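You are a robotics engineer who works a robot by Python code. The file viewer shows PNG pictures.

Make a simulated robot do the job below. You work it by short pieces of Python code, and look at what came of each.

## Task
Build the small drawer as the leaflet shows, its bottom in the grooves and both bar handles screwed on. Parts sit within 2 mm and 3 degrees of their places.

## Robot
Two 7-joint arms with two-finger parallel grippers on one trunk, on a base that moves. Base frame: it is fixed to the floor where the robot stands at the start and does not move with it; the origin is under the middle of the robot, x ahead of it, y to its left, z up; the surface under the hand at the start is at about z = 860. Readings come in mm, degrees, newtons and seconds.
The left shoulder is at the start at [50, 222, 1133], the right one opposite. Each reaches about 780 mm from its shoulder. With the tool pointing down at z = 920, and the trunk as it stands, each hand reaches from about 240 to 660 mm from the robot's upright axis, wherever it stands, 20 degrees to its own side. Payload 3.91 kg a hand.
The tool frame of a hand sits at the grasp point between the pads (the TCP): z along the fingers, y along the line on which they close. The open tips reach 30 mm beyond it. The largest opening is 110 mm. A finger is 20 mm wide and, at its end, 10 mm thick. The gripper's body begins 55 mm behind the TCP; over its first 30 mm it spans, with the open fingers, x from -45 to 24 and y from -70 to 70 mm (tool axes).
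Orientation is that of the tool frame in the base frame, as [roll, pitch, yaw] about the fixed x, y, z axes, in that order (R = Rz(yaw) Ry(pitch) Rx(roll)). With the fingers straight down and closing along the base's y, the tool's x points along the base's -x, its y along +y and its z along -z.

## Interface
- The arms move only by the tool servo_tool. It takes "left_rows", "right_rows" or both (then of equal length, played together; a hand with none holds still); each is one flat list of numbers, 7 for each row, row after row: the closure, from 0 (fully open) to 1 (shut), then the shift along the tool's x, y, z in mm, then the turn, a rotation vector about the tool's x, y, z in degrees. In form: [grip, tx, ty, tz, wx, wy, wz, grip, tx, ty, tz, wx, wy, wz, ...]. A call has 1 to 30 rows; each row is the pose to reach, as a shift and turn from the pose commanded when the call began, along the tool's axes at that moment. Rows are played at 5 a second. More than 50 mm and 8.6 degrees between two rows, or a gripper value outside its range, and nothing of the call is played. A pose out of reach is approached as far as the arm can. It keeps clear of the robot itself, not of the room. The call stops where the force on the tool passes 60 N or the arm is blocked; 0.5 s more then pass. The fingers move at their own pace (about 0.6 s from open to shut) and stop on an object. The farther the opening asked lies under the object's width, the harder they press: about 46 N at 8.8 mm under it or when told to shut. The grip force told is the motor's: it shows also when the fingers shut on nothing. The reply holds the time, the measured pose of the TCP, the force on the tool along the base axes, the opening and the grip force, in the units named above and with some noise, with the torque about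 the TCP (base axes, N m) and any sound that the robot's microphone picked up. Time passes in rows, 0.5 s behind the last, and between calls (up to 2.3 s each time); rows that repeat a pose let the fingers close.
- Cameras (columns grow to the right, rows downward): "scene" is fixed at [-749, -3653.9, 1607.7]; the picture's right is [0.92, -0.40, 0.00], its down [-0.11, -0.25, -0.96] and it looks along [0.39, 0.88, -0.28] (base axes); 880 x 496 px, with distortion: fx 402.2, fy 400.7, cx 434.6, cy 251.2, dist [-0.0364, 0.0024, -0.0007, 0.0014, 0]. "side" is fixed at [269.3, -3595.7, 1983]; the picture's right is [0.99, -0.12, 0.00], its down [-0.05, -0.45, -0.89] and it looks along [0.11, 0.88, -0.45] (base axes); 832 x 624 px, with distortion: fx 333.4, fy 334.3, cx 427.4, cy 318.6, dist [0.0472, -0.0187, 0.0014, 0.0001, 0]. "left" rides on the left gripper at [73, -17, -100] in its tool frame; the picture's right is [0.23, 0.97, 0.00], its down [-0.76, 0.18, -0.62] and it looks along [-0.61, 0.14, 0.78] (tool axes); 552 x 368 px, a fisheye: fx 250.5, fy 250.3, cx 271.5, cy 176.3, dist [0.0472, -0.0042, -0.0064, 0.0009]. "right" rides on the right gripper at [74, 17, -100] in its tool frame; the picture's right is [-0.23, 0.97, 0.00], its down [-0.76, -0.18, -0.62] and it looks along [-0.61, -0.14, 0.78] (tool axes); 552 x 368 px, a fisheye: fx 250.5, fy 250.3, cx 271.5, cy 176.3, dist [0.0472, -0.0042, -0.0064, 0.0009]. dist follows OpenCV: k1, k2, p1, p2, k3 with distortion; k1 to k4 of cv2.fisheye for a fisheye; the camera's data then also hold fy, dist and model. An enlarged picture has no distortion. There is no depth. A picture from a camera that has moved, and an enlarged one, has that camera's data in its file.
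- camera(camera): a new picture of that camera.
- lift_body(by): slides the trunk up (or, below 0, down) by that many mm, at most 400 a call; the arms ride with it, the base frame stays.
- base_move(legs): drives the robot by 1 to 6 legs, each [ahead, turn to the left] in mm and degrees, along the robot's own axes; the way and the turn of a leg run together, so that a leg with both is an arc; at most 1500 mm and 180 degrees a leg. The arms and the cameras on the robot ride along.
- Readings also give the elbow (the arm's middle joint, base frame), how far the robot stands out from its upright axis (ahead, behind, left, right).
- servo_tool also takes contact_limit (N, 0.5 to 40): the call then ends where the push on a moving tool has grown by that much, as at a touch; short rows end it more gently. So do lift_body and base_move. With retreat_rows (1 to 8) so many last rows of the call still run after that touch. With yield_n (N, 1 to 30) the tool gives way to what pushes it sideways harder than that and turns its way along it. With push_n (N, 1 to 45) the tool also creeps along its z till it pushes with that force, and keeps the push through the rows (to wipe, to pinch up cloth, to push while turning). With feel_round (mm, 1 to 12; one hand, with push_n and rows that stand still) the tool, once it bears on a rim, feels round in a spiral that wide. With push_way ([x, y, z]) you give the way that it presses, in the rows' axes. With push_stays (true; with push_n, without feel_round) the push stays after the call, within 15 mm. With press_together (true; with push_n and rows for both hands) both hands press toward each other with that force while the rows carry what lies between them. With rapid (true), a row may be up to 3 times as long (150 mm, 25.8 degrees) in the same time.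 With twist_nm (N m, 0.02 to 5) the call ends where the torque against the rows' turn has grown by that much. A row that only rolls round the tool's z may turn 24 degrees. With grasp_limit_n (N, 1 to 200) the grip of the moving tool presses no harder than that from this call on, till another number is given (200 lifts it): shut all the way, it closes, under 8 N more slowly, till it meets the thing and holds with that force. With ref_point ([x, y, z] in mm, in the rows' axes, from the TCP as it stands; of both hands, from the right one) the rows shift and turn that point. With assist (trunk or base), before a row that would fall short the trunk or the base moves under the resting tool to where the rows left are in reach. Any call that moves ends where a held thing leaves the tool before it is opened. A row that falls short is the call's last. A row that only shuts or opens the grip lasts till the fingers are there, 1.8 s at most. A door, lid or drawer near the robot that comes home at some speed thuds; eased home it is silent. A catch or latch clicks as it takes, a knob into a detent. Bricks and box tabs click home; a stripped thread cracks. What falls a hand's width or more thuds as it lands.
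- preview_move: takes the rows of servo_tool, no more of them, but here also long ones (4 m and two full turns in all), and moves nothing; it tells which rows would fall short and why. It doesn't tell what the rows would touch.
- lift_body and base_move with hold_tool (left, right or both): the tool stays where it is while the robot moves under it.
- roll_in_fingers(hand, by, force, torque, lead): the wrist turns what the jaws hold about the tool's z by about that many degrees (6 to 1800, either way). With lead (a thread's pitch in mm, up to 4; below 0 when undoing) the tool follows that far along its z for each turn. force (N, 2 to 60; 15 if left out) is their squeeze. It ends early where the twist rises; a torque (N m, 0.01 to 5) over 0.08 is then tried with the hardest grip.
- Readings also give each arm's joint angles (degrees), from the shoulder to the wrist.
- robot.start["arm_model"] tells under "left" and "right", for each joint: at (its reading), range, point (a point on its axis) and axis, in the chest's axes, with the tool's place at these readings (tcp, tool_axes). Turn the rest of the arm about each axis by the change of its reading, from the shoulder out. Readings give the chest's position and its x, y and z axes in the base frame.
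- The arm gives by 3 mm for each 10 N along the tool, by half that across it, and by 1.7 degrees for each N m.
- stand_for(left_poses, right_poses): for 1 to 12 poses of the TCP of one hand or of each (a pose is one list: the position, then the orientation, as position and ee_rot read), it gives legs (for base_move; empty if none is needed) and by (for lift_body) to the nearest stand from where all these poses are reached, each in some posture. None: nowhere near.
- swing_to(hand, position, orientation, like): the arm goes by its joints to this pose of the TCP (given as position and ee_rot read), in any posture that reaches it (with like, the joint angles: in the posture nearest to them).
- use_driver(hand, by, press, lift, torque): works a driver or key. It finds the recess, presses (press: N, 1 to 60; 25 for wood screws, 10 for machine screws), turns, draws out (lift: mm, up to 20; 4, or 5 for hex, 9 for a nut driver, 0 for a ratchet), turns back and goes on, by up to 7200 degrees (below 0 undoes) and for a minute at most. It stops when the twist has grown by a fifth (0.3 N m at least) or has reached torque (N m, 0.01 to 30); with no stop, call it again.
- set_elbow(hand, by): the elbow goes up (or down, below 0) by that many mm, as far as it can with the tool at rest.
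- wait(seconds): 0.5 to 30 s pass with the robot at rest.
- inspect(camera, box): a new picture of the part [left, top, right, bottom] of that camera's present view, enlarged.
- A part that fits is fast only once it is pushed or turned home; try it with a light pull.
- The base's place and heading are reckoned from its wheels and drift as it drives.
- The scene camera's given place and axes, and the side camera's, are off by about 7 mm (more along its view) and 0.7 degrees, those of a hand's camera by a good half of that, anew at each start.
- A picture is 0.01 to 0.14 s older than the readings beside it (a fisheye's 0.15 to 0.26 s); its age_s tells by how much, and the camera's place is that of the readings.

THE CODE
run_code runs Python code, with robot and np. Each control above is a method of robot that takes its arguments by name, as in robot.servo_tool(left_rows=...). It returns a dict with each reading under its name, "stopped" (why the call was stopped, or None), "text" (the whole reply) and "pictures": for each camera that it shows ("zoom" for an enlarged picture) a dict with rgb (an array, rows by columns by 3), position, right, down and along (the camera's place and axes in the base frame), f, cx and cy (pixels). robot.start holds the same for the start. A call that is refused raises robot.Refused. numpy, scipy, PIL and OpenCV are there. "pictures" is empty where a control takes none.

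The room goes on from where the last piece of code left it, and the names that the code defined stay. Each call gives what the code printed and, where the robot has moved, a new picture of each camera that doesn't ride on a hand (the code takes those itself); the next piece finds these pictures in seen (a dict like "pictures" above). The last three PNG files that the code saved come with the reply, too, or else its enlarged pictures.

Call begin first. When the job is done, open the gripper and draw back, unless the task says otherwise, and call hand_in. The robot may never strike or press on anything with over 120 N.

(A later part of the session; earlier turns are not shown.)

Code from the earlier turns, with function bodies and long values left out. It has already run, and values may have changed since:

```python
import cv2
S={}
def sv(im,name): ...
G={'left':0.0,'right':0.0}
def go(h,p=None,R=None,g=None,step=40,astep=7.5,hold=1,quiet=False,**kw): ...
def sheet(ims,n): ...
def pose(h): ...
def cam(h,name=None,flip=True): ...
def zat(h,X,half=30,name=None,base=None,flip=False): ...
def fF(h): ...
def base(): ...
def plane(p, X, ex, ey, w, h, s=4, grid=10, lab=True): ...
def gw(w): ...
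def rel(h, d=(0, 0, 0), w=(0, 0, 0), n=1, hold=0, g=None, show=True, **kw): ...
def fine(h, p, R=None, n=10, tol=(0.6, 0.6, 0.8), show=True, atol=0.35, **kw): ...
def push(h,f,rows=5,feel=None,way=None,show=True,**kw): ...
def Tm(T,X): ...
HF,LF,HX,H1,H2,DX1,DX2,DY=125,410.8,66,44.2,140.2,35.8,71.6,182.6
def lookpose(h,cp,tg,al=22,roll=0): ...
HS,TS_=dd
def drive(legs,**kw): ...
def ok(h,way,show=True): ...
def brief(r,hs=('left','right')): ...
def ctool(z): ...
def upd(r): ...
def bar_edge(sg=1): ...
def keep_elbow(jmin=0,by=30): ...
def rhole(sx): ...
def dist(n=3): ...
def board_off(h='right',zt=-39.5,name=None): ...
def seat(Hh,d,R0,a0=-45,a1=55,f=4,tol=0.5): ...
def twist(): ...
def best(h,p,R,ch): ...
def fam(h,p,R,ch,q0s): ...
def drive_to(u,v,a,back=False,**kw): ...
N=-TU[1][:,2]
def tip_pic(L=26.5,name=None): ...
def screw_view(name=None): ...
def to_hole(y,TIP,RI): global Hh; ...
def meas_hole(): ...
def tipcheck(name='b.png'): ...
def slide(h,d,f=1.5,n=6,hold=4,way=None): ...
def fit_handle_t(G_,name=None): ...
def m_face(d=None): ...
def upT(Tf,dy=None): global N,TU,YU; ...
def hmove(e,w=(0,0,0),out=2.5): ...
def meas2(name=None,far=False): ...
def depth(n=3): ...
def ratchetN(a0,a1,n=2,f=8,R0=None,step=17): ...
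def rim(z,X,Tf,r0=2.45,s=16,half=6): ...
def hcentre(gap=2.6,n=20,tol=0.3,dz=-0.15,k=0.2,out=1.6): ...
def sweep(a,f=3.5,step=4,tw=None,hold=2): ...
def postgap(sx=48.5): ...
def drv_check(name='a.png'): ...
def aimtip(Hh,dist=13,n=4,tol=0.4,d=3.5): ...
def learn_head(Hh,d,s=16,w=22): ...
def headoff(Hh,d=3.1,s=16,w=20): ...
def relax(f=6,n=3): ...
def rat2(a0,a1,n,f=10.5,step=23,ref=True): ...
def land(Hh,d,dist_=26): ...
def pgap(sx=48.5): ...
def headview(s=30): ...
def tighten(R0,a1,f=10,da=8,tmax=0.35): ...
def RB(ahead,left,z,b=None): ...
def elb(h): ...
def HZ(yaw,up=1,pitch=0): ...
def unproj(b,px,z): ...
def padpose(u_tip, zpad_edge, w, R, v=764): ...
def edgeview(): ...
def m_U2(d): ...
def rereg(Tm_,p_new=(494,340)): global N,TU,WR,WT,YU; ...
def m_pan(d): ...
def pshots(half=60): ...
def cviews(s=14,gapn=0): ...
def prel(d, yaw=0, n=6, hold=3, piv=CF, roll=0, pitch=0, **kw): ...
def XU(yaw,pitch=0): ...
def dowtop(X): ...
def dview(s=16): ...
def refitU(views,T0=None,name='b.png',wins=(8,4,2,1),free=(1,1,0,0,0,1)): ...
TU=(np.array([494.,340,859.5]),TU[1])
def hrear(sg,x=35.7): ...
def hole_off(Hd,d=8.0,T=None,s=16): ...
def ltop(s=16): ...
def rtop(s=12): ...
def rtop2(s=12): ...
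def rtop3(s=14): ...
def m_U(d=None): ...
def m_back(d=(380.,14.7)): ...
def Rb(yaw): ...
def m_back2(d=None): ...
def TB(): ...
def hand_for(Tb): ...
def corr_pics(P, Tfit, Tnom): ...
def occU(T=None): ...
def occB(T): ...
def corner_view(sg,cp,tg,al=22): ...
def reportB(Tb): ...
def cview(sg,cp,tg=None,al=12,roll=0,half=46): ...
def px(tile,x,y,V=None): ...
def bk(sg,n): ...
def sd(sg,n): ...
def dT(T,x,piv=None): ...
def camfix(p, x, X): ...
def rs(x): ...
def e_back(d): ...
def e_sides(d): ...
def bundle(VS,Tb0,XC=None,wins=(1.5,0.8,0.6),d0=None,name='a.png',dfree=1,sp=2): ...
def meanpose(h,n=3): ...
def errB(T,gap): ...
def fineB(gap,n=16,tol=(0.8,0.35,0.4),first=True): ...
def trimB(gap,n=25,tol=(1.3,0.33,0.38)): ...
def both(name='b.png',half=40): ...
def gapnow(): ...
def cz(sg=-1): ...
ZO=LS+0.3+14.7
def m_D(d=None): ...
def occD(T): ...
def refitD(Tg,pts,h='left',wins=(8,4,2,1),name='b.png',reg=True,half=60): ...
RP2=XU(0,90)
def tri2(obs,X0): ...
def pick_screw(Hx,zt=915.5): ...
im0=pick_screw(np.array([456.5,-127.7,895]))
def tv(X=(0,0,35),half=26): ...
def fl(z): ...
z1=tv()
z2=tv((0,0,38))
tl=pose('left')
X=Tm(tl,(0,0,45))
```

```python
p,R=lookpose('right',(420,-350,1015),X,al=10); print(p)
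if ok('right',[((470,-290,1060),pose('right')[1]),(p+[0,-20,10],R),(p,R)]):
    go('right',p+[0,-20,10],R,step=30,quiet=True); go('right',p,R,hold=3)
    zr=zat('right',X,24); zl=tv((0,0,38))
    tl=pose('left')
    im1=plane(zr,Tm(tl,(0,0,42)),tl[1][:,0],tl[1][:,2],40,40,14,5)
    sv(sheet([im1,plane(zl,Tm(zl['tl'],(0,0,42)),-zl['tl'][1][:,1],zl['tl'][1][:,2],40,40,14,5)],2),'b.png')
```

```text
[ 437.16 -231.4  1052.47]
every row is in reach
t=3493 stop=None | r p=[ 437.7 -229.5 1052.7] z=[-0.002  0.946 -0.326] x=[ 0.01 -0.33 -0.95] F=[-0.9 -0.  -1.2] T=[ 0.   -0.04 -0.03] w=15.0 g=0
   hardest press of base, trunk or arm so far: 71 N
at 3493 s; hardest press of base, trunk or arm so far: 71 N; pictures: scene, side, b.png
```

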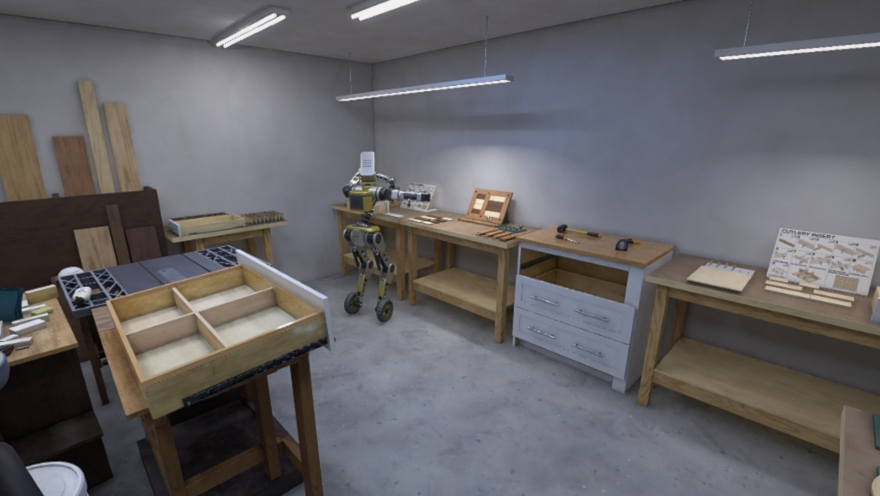

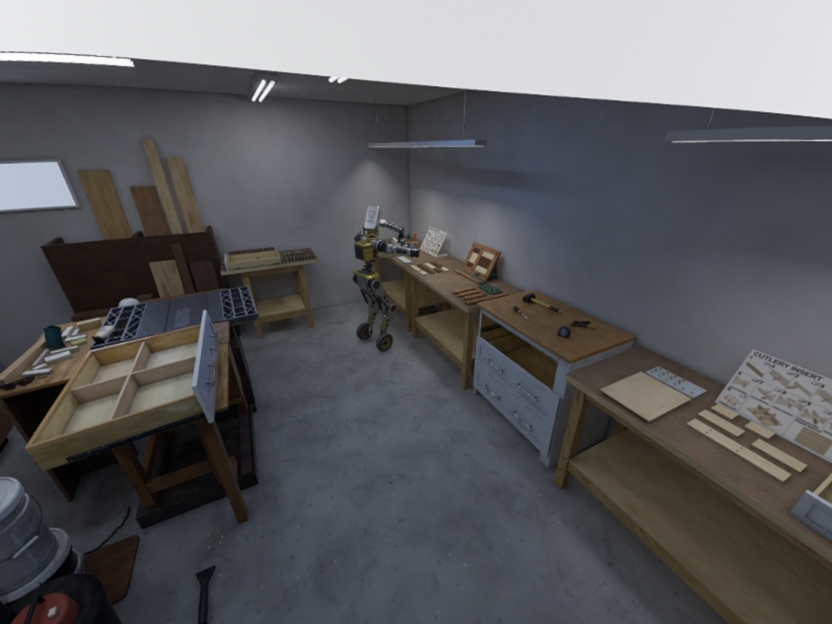

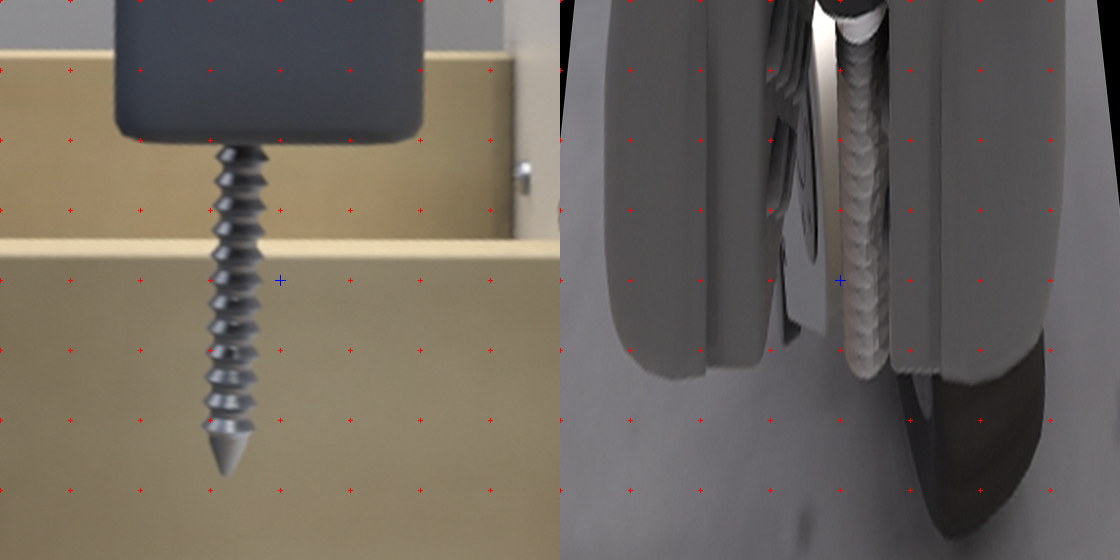

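```python
TIP=np.array([-3.8,-1.3,55.7])
go('right',(440,-270,1075),pose('right')[1],quiet=True)
go('right',RB(450,-200,1090),XU(-40,88),step=35); print(S['right_joint angles'])
go('left',(380,-20,1090),XU(0,90),step=35); print(S['left_joint angles'])
drive([[0,65-base()[2]]])
RI=XU(0,-3)
print(ok('left',[((110,140,1020),XU(20,45)),((130,157,935),RI),((190,157,932),RI)]))
```

```text
t=3497 stop=None | r p=[ 513.9 -291.2 1087. ] z=[ 0.022 -0.03  -0.999] x=[ 0.76 -0.65  0.04] F=[ 0.2 -0.4 -0.2] T=[ 0.02 -0.   -0.02] w=15.0 g=0
   hardest press of base, trunk or arm so far: 71 N
[105.2, 43.9, -85.5, 96.6, 101.3, -104.8, -60.5]
t=3498 stop=None | l p=[ 377.8  -19.  1091.3] z=[-0.    -0.002 -1.   ] x=[ 1. -0.  0.] F=[ 0.4 -0.2  0.6] T=[0.01 0.02 0.02] w=6.5 g=39
   hardest press of base, trunk or arm so far: 71 N
[128.5, 25.1, -116.3, 92.9, -55.7, 82.0, 31.9]
t=3501 stop=None | l p=[ 111.7  148.3 1092.8] z=[-0.002  0.    -1.   ] x=[ 0.76  0.66 -0.  ] F=[0.1 0.5 1. ] T=[ 0.01 -0.   -0.01] w=6.5 g=38 | r p=[ 391.5   28.6 1087.6] z=[ 0.035 -0.005 -0.999] x=[1.   0.   0.03] F=[-0.1 -0.1  0.9] T=[0.   0.   0.02] w=15.0 g=0
   hardest press of base, trunk or arm so far: 71 N
base [  18.57 -295.21   65.87] out [540.0, 293.0, 401.0, 479.0]
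every row is in reach
True
at 3501 s; hardest press of base, trunk or arm so far: 71 N; pictures: scene, side
```

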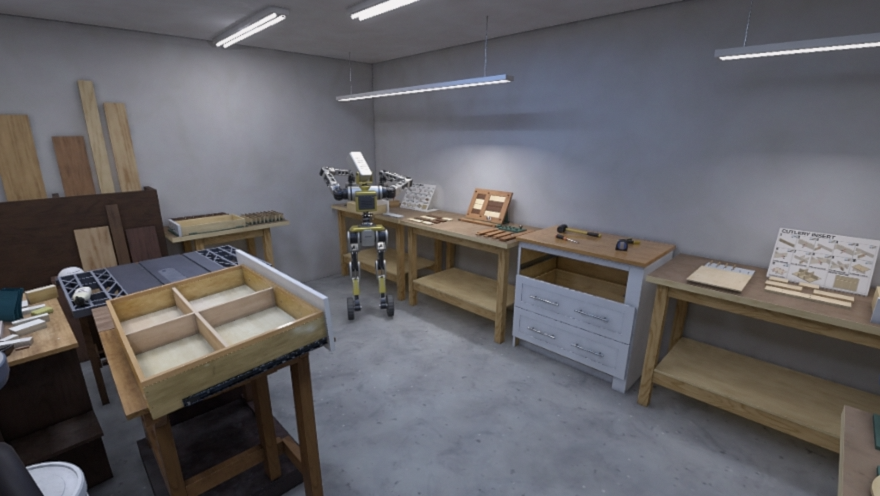

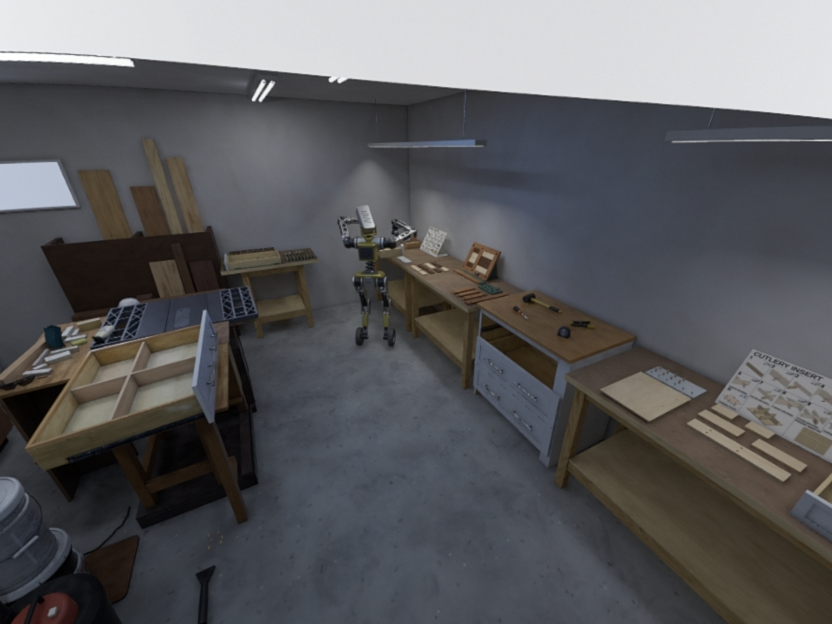

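```python
go('left',(100,160,1030),XU(20,45),step=30,quiet=True)
go('left',(110,190,960),RI,step=30,hold=3); print(S['left_joint angles'],elb('left'))
pc=cam('left','a.png')
refitD(TU,[(60,-DY,ZO),(HS,-60,ZO),(10,-100,ZO),(HS,100,ZO)],wins=(6,3,1.5,1))
```

```text
t=3504 stop=None | l p=[111.3 190.  961.5] z=[0.998 0.001 0.058] x=[-0.06  0.    1.  ] F=[-0.7 -0.5  0.6] T=[-0.03  0.03  0.01] w=6.5 g=39
   hardest press of base, trunk or arm so far: 71 N
[83.9, 55.5, -119.5, 100.5, -127.5, -39.3, 22.0] [-303.  102. 1109.]
fit n=500 med=0.20 in0.4=72% dx [-0.86  1.11  0.  ] dw [ 0.    0.   -0.01] dims []
rereg yaw -0.01 TU [494.  340.  859.5] base [  19.56 -296.42   65.88]
at 3505 s; hardest press of base, trunk or arm so far: 71 N; pictures: scene, side, a.png, b.png
```

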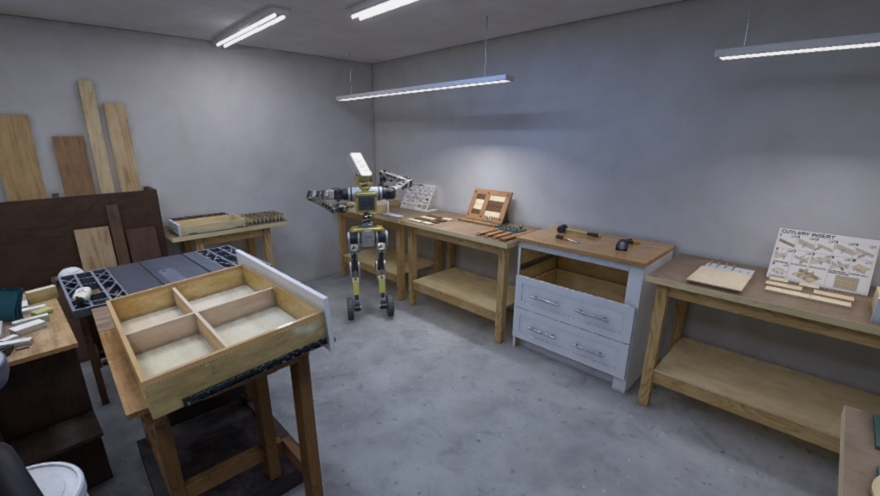

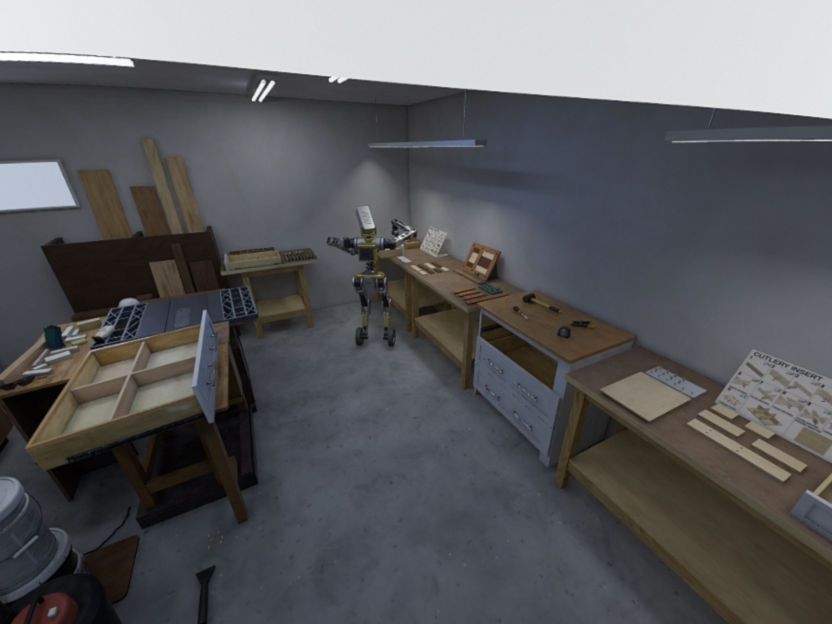

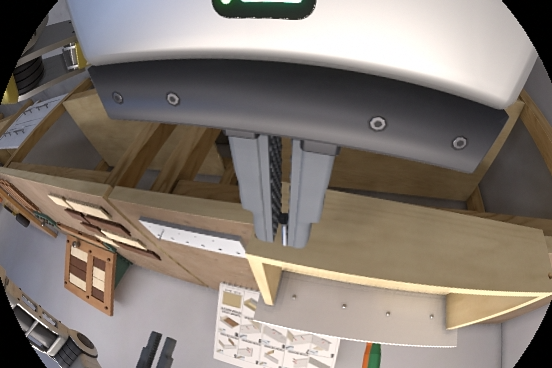

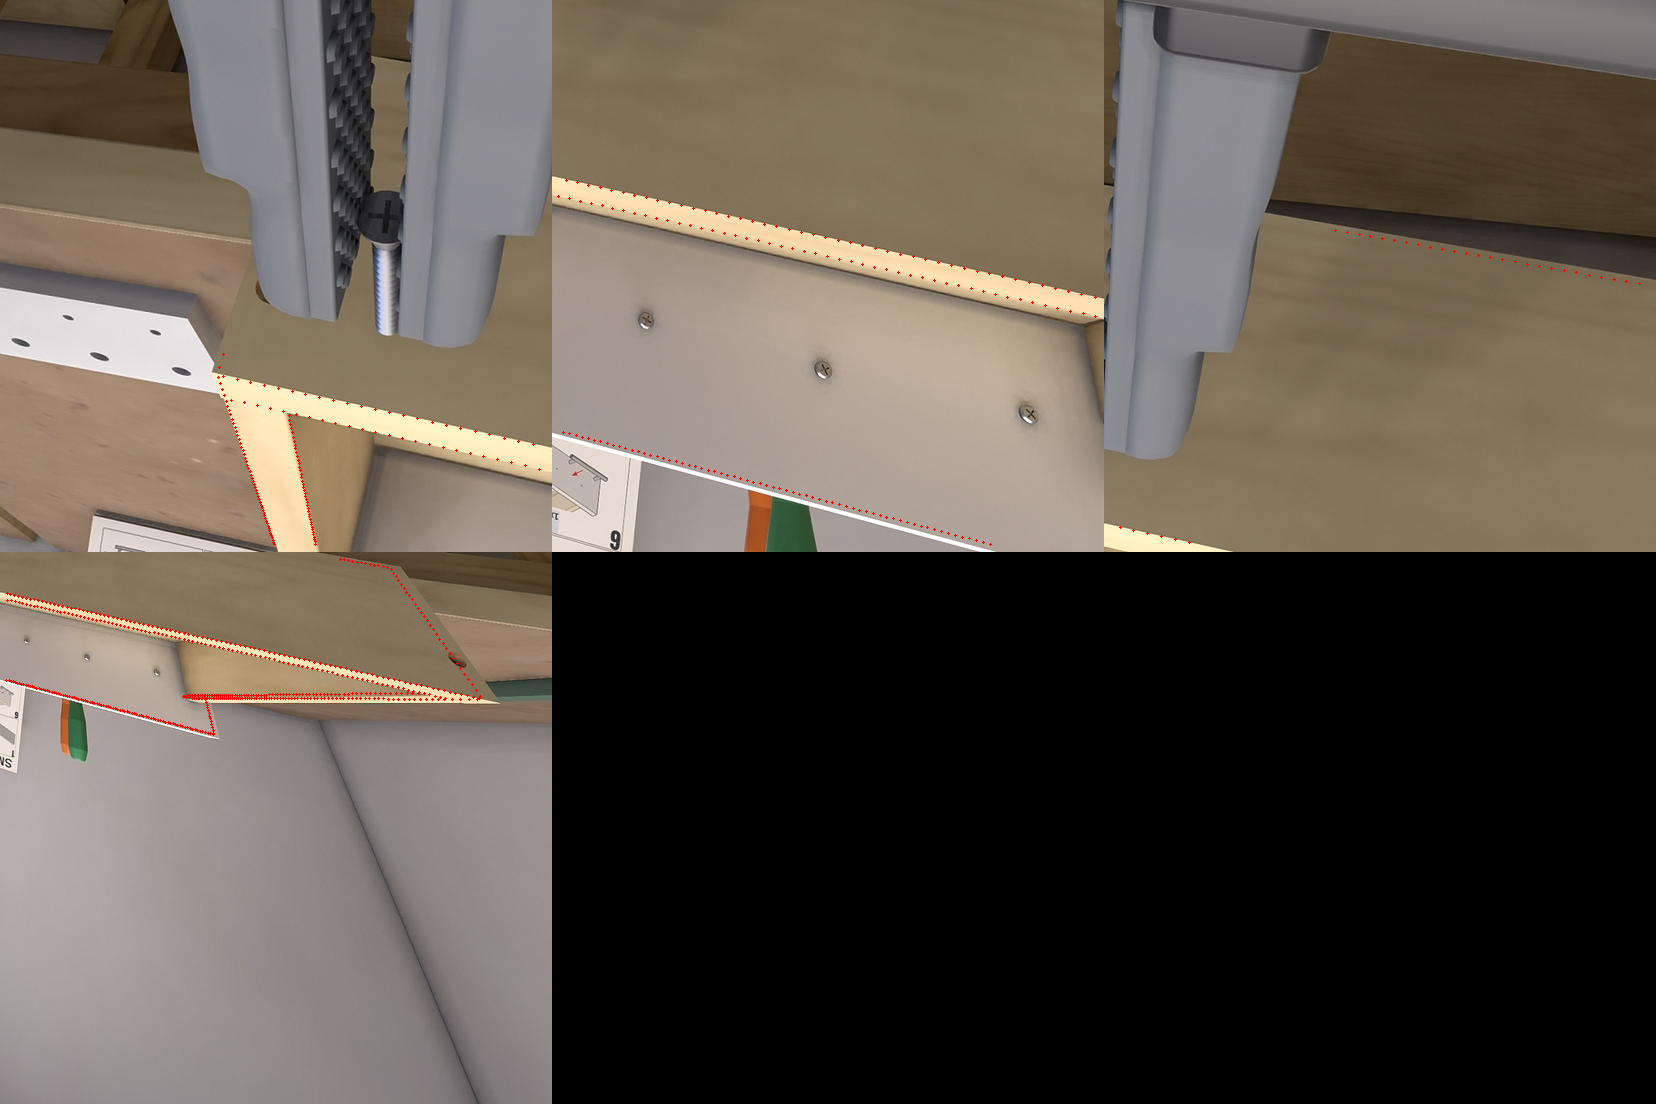

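```python
def Hs(sg): return Tm(TU,(68,sg*DY,ZO))
def tip_to(X,R=None,**kw):
    R=RI if R is None else R; return fine('left',np.array(X)-R@TIP,R,**kw)
def hview(Hd,s=16,w=30):
    b=cam('left'); tl=ctool(b); z=zat('left',Hd,24,base=b); X=Tm(tl,TIP); im=plane(z,Hd,(0,-1,0),(0,0,-1),w,w,s,5); print('tip (camera frame)',X.round(2),'rel',(X-Hd).round(2)); hview.z=z; hview.tl=tl; return im
Hd=Hs(-1)+[0,0,1]
go('left',Hd+[-35,0,0]-RI@TIP,RI,step=20,quiet=True)
tip_to(Hd+[-14,0,0],tol=(1.5,1,1),n=4)
sv(sheet([hview(Hd),cv2.resize(np.ascontiguousarray(hview.z['rgb']),(480,480))],2),'b.png')
```

```text
tries 1 t=3507 stop=None | l p=[165.3 156.8 928.5] z=[ 0.999 -0.005  0.052] x=[-0.05  0.    1.  ] F=[-0.4  1.2  0.3] T=[0.02 0.02 0.  ] w=6.5 g=39
   hardest press of base, trunk or arm so far: 71 N
tip (camera frame) [220.48 156.27 928.64] rel [-14.52  -1.13   0.14]
at 3507 s; hardest press of base, trunk or arm so far: 71 N; pictures: scene, side, b.png
```

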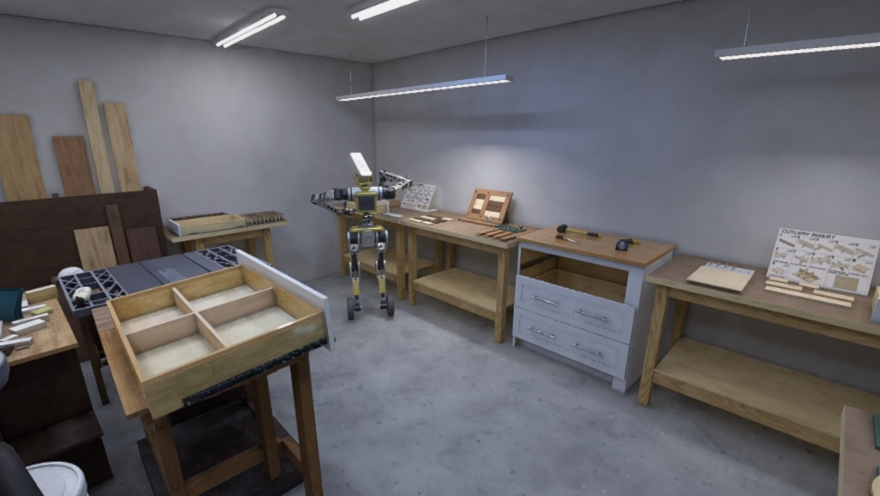

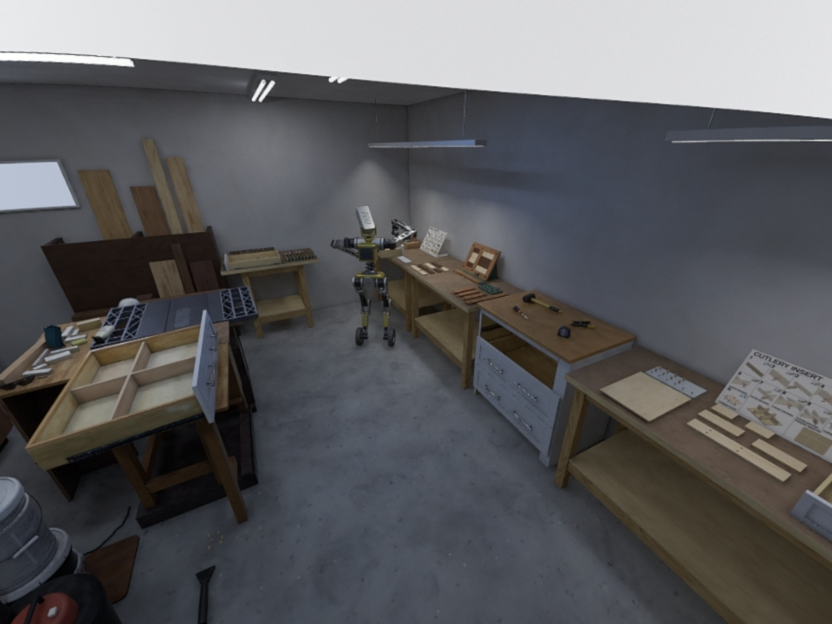

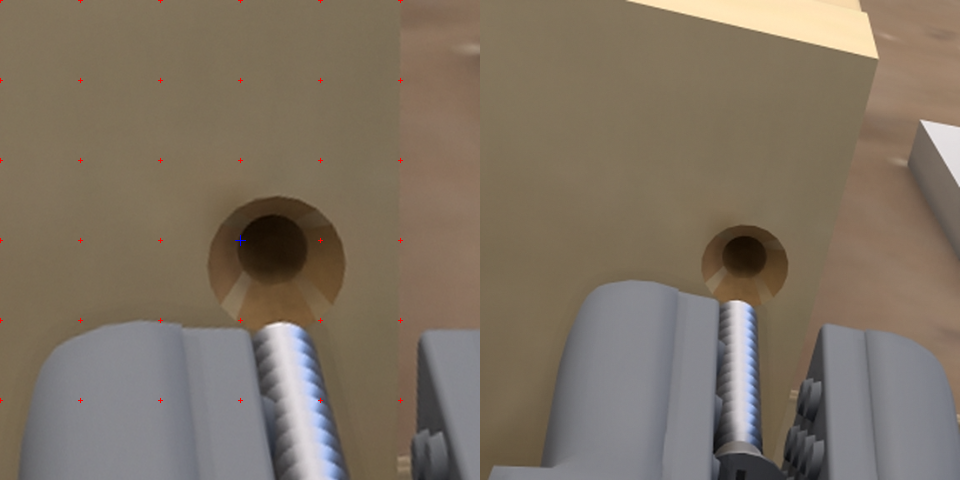

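```python
p0,R0=pose('left'); PT=p0+[10.5,-1.5,-1.7]
fine('left',PT,RI,tol=(1.2,0.5,0.5),n=10)
sv(sheet([hview(Hd),cv2.resize(np.ascontiguousarray(hview.z['rgb']),(480,480))],2),'b.png')
```

```text
tries 9 t=3514 stop=None | l p=[175.2 155.4 926.6] z=[0.999 0.003 0.054] x=[-0.05  0.    1.  ] F=[-0.1  0.3  0.4] T=[-0.01 -0.03  0.01] w=6.5 g=39
   hardest press of base, trunk or arm so far: 71 N
tip (camera frame) [231.96 156.41 926.93] rel [-3.04 -0.99 -1.57]
at 3514 s; hardest press of base, trunk or arm so far: 71 N; pictures: scene, side, b.png
```

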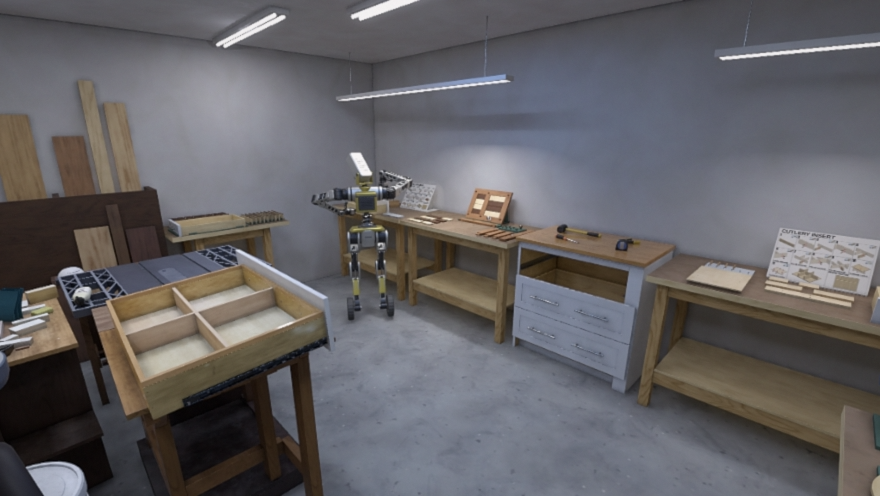

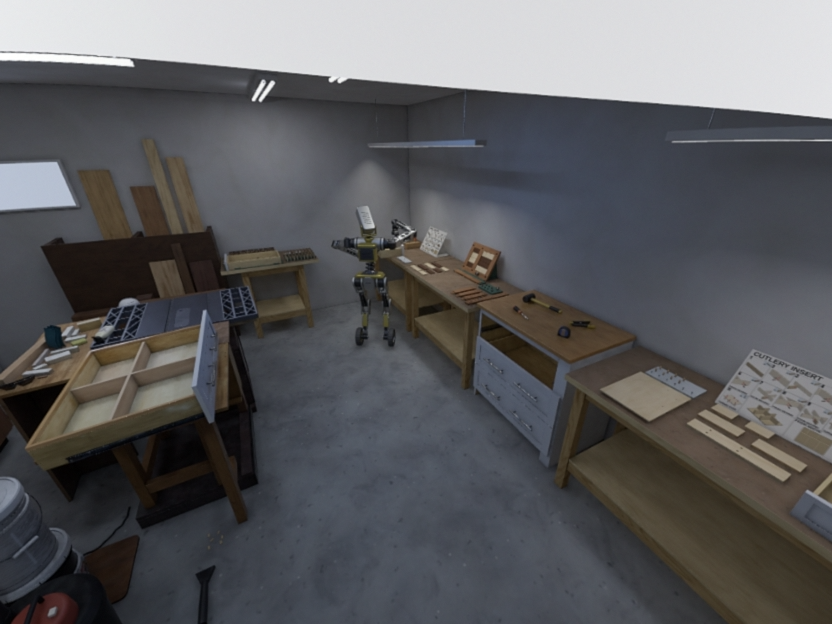

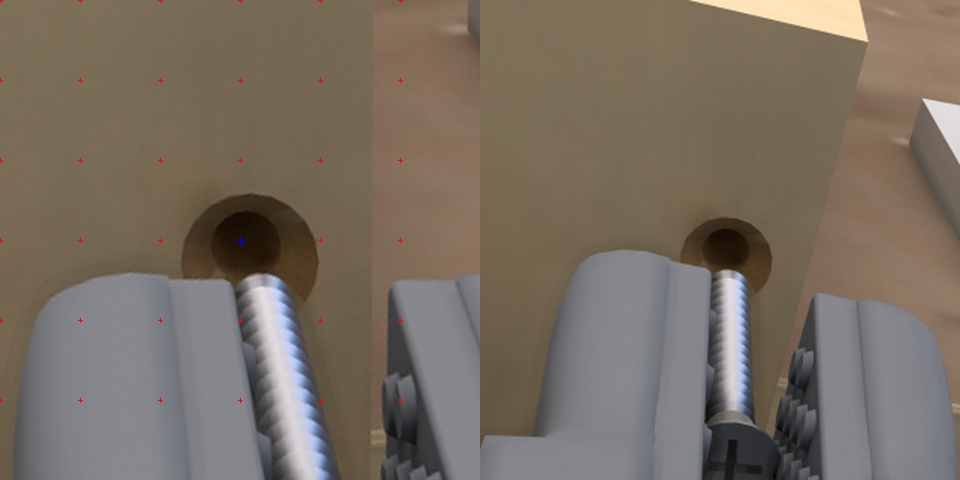

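```python
def tipd(): return Tm(pose('left'),TIP)[0]-Hd[0]
for i in range(5):
    r=push('left',3,rows=6,way=N,show=False); print(round(tipd(),1),pose('left')[0].round(1),fF('left').round(1),S['left_gripper_width'],r['stopped'])
    if r['stopped'] or fF('left')[0]<-2.2: break
sv(sheet([hview(Hd),cv2.resize(np.ascontiguousarray(hview.z['rgb']),(480,480))],2),'b.png')
```

```text
3.6 [182.8 155.2 926.6] [-2.8  0.5  1.9] 6.5 None
tip (camera frame) [236.55 156.12 926.78] rel [ 1.55 -1.28 -1.72]
at 3516 s; hardest press of base, trunk or arm so far: 71 N; pictures: scene, side, b.png
```

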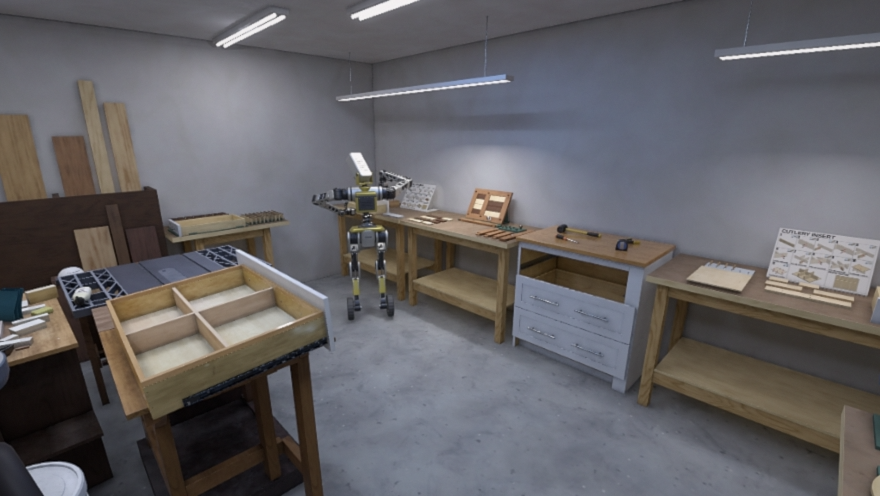

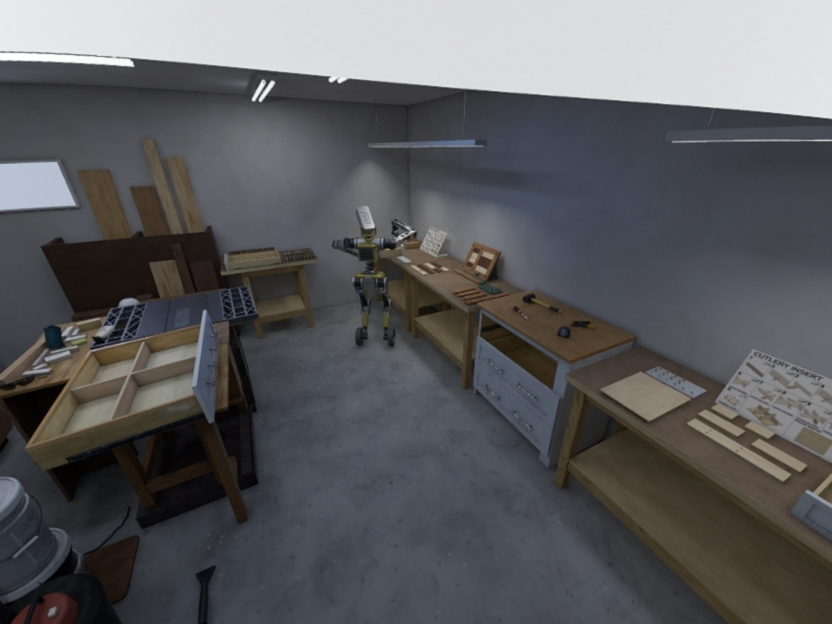

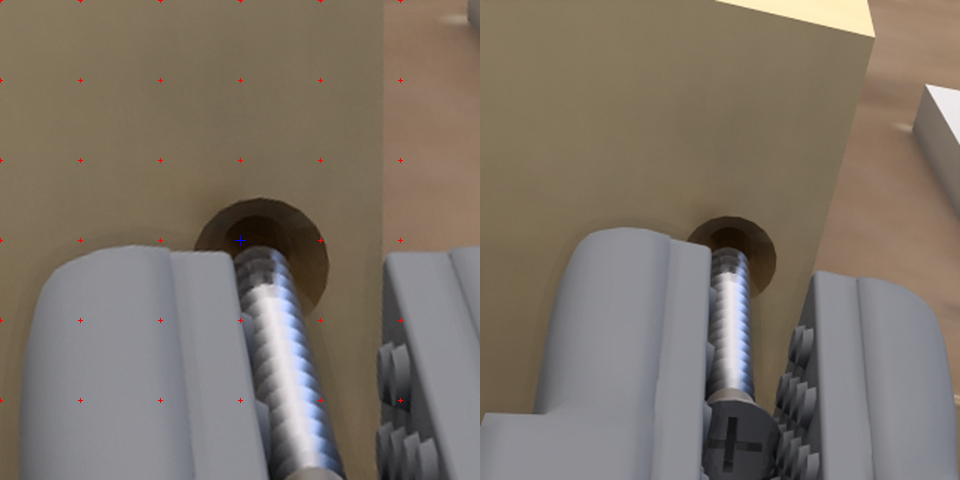

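```python
r=slide('left',(0,0,1.2),f=2.5,n=4,hold=5); print(round(tipd(),1))
sv(sheet([hview(Hd),cv2.resize(np.ascontiguousarray(hview.z['rgb']),(480,480))],2),'b.png')
```

```text
t=3518 stop=None | l p=[185.7 155.4 928.1] z=[0.999 0.005 0.054] x=[-0.05  0.    1.  ] F=[0.3 0.8 0.4] T=[-0.02  0.   -0.02] w=6.5 g=39
   hardest press of base, trunk or arm so far: 71 N
6.5
tip (camera frame) [241.69 155.99 927.2 ] rel [ 6.69 -1.41 -1.3 ]
at 3518 s; hardest press of base, trunk or arm so far: 71 N; pictures: scene, side, b.png
```

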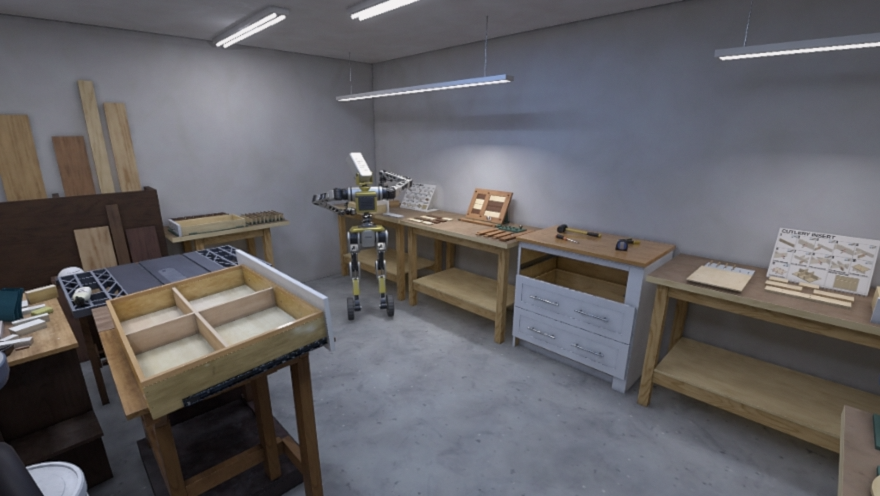

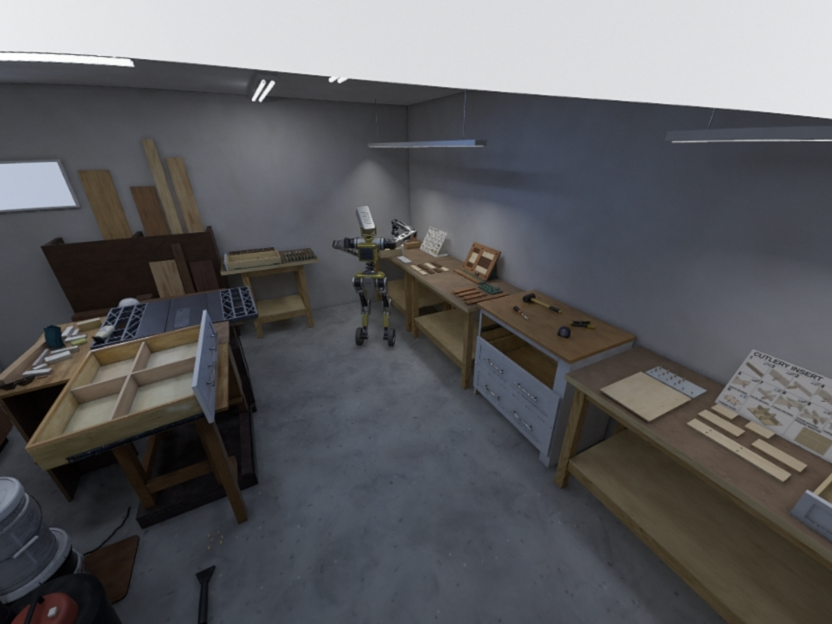

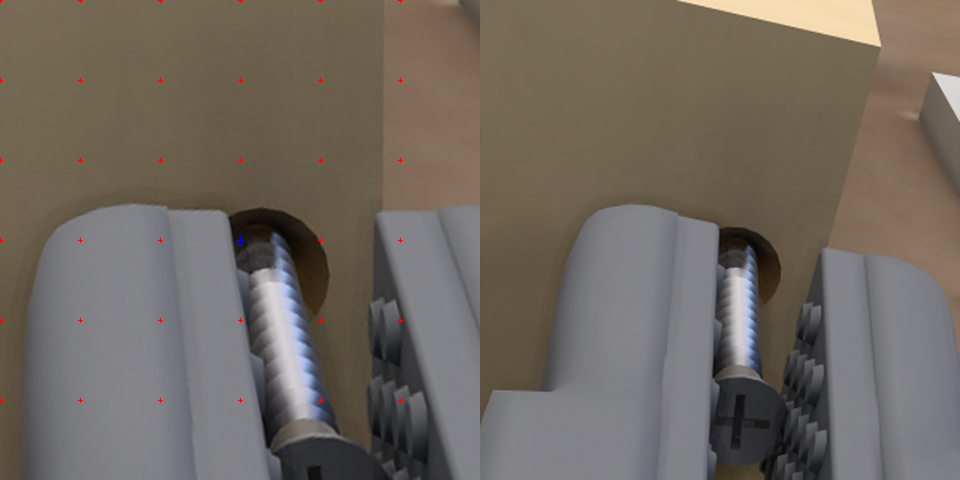

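```python
last=tipd()
for i in range(6):
    r=push('left',3,rows=7,way=N,show=False); d=tipd(); print(round(d,1),pose('left')[0].round(1),fF('left').round(1),S['left_gripper_width'],r['stopped'])
    if r['stopped'] or (fF('left')[0]<-2.0 and d-last<1) or d>21: break
    last=d
sv(sheet([hview(Hd),cv2.resize(np.ascontiguousarray(hview.z['rgb']),(480,480))],2),'b.png')
```

```text
14.7 [193.9 155.2 929.7] [-0.9  0.5 -0.8] 6.5 None
16.2 [195.4 154.1 928.8] [-2.2  0.5 -0.6] 6.5 None
16.2 [195.4 154.1 928.8] [-3.1  0.3 -0.4] 6.5 None
tip (camera frame) [252.22 156.01 927.4 ] rel [17.22 -1.39 -1.1 ]
at 3523 s; hardest press of base, trunk or arm so far: 71 N; pictures: scene, side, b.png
```

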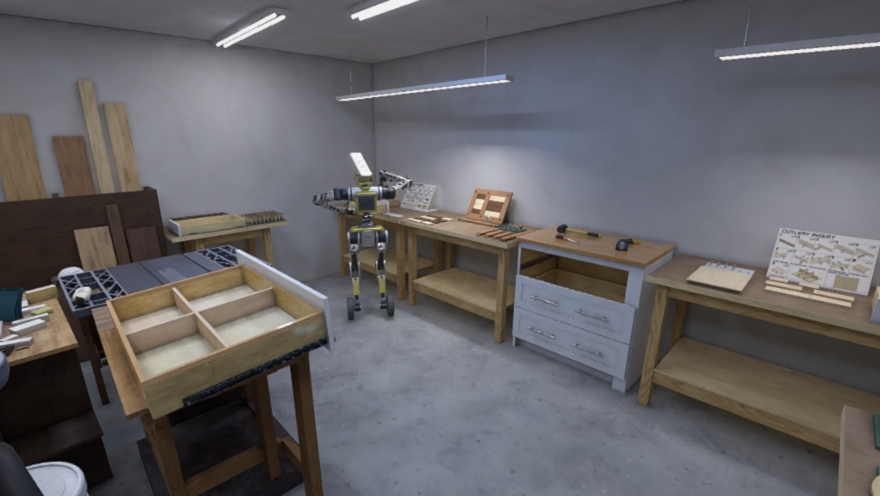

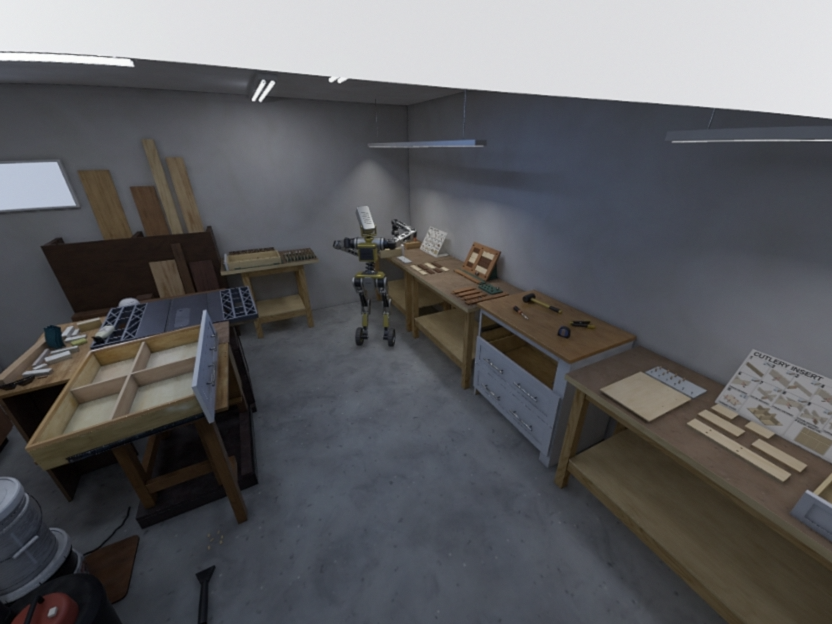

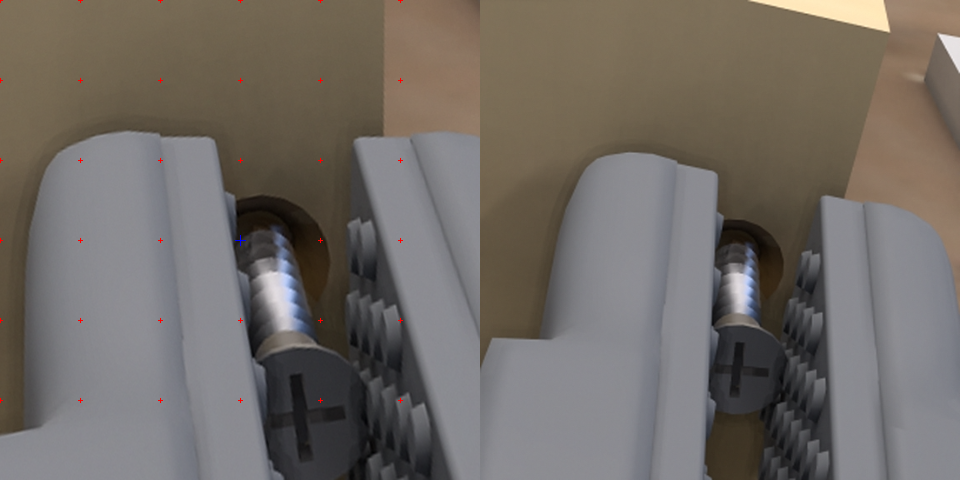

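```python
def turnN(h,ang,ref,f=4,step=7.5,hold=2,axis=None,**kw):
    R0=pose(h)[1]; ax=R0.T@(N if axis is None else axis); n=int(np.ceil(abs(ang)/step)); rows=[]
    for i in list(range(1,n+1))+[n]*hold: rows+=[float(G[h]),0,0,0]+[float(x) for x in ax*ang*i/n]
    if f: kw.update(push_n=f,push_way=[float(x) for x in ax])
    r=upd(robot.servo_tool(**{h+'_rows':rows},ref_point=[float(x) for x in ref],**kw)); brief(r,(h,)); return r
HREF=np.array([-1.3,0,20.5]); print(S["left joints allow a turn about the tool's z of"],S['left_joint angles'])
h0=Tm(pose('left'),HREF)
r=turnN('left',60,HREF); print(Tm(pose('left'),HREF)-h0,S['left_joint angles'])
r=turnN('left',60,HREF); print(Tm(pose('left'),HREF)-h0,S['left_joint angles'])
sv(fl(tv((0,0,30))),'b.png')
```

```text
[210.0, -170.0] [72.7, 42.5, -109.9, 96.8, -116.2, -32.3, 6.8]
t=3525 stop=None | l p=[195.1 156.  927. ] z=[ 0.998 -0.051  0.039] x=[-0.06 -0.86  0.5 ] F=[-3.7 -1.1  0.1] T=[-0.07  0.   -0.03] w=5.9 g=37
   hardest press of base, trunk or arm so far: 71 N
[-0.31  1.82 -1.45] [68.1, 43.2, -102.3, 94.7, -133.0, -29.2, -39.2]
t=3527 stop=None | l p=[197.  155.6 927.5] z=[ 0.998 -0.056 -0.024] x=[-0.06 -0.86 -0.51] F=[-4.5  0.5  0.8] T=[-0.07  0.   -0.04] w=6.3 g=39
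   hardest press of base, trunk or arm so far: 71 N
[ 1.53  1.21 -0.95] [61.9, 44.4, -91.6, 96.0, -152.0, -21.5, -83.7]
at 3527 s; hardest press of base, trunk or arm so far: 71 N; pictures: scene, side, b.png
```

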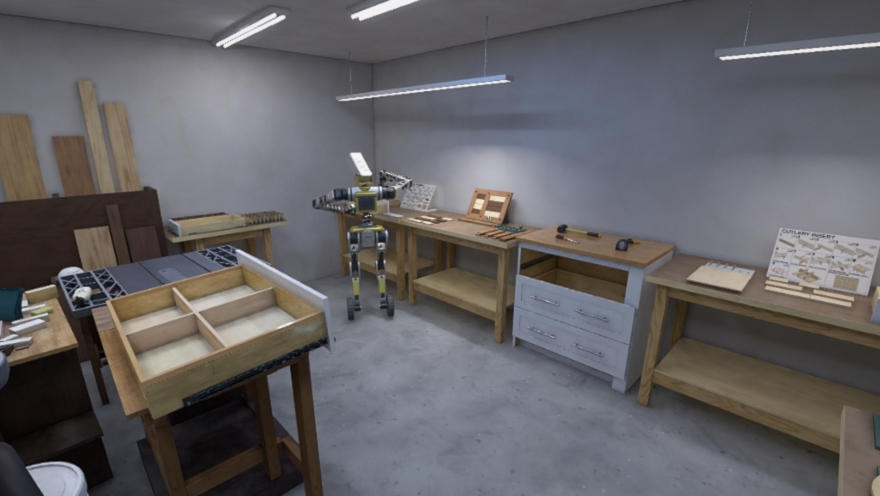

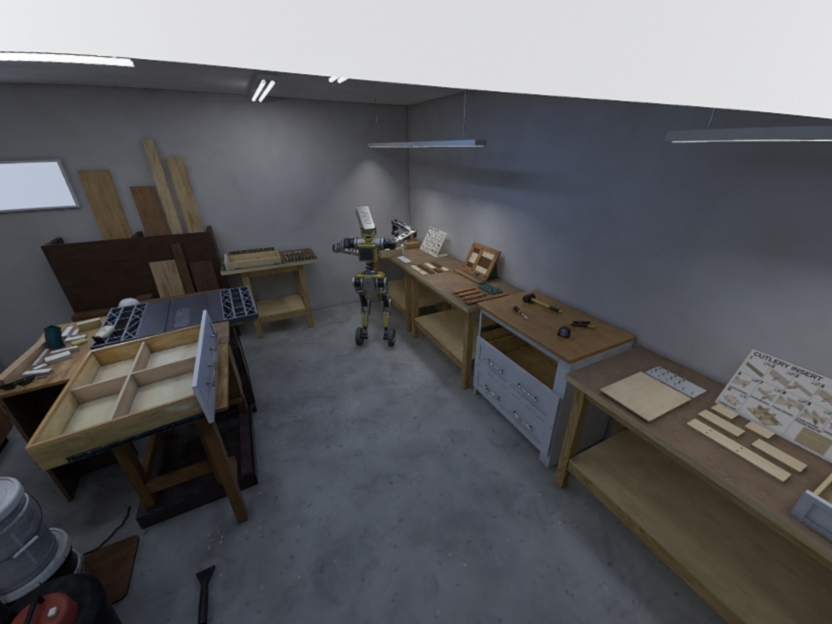

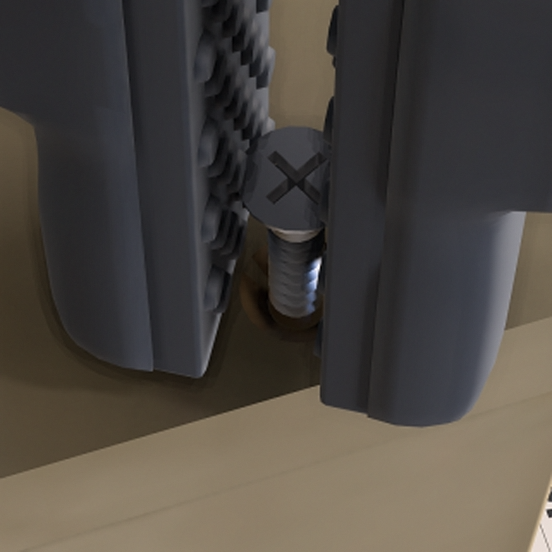

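```python
r=rel('left',g=gw(20),hold=4)
r=rel('left',(-35,0,0),n=4,hold=1)
p,R=pose('left'); go('left',p+[-10,0,0],XU(0,0),hold=3); print(S['left_joint angles'])
z=zat('left',Hd+[-10,0,0],26); sv(np.ascontiguousarray(z['rgb']),'b.png')
```

```text
t=3529 stop=None | l p=[196.8 155.5 927.6] z=[ 0.998 -0.057 -0.026] x=[-0.06 -0.86 -0.5 ] F=[-0.5 -0.3  0.6] T=[ 0.    0.02 -0.03] w=20.5 g=0
   hardest press of base, trunk or arm so far: 71 N
t=3530 stop=None | l p=[162.  155.5 928.1] z=[ 0.998 -0.055 -0.026] x=[-0.06 -0.86 -0.5 ] F=[ 0.  -0.3 -0.6] T=[ 0.02  0.02 -0.01] w=20.5 g=0
   hardest press of base, trunk or arm so far: 71 N
t=3534 stop=None | l p=[153.1 155.9 928.6] z=[ 1.    -0.006 -0.005] x=[0. 0. 1.] F=[-0.3  0.1  0.1] T=[0.02 0.03 0.01] w=20.5 g=0
   hardest press of base, trunk or arm so far: 71 N
[80.3, 49.0, -118.7, 102.5, -117.0, -33.4, 9.1]
at 3534 s; hardest press of base, trunk or arm so far: 71 N; pictures: scene, side, b.png
```

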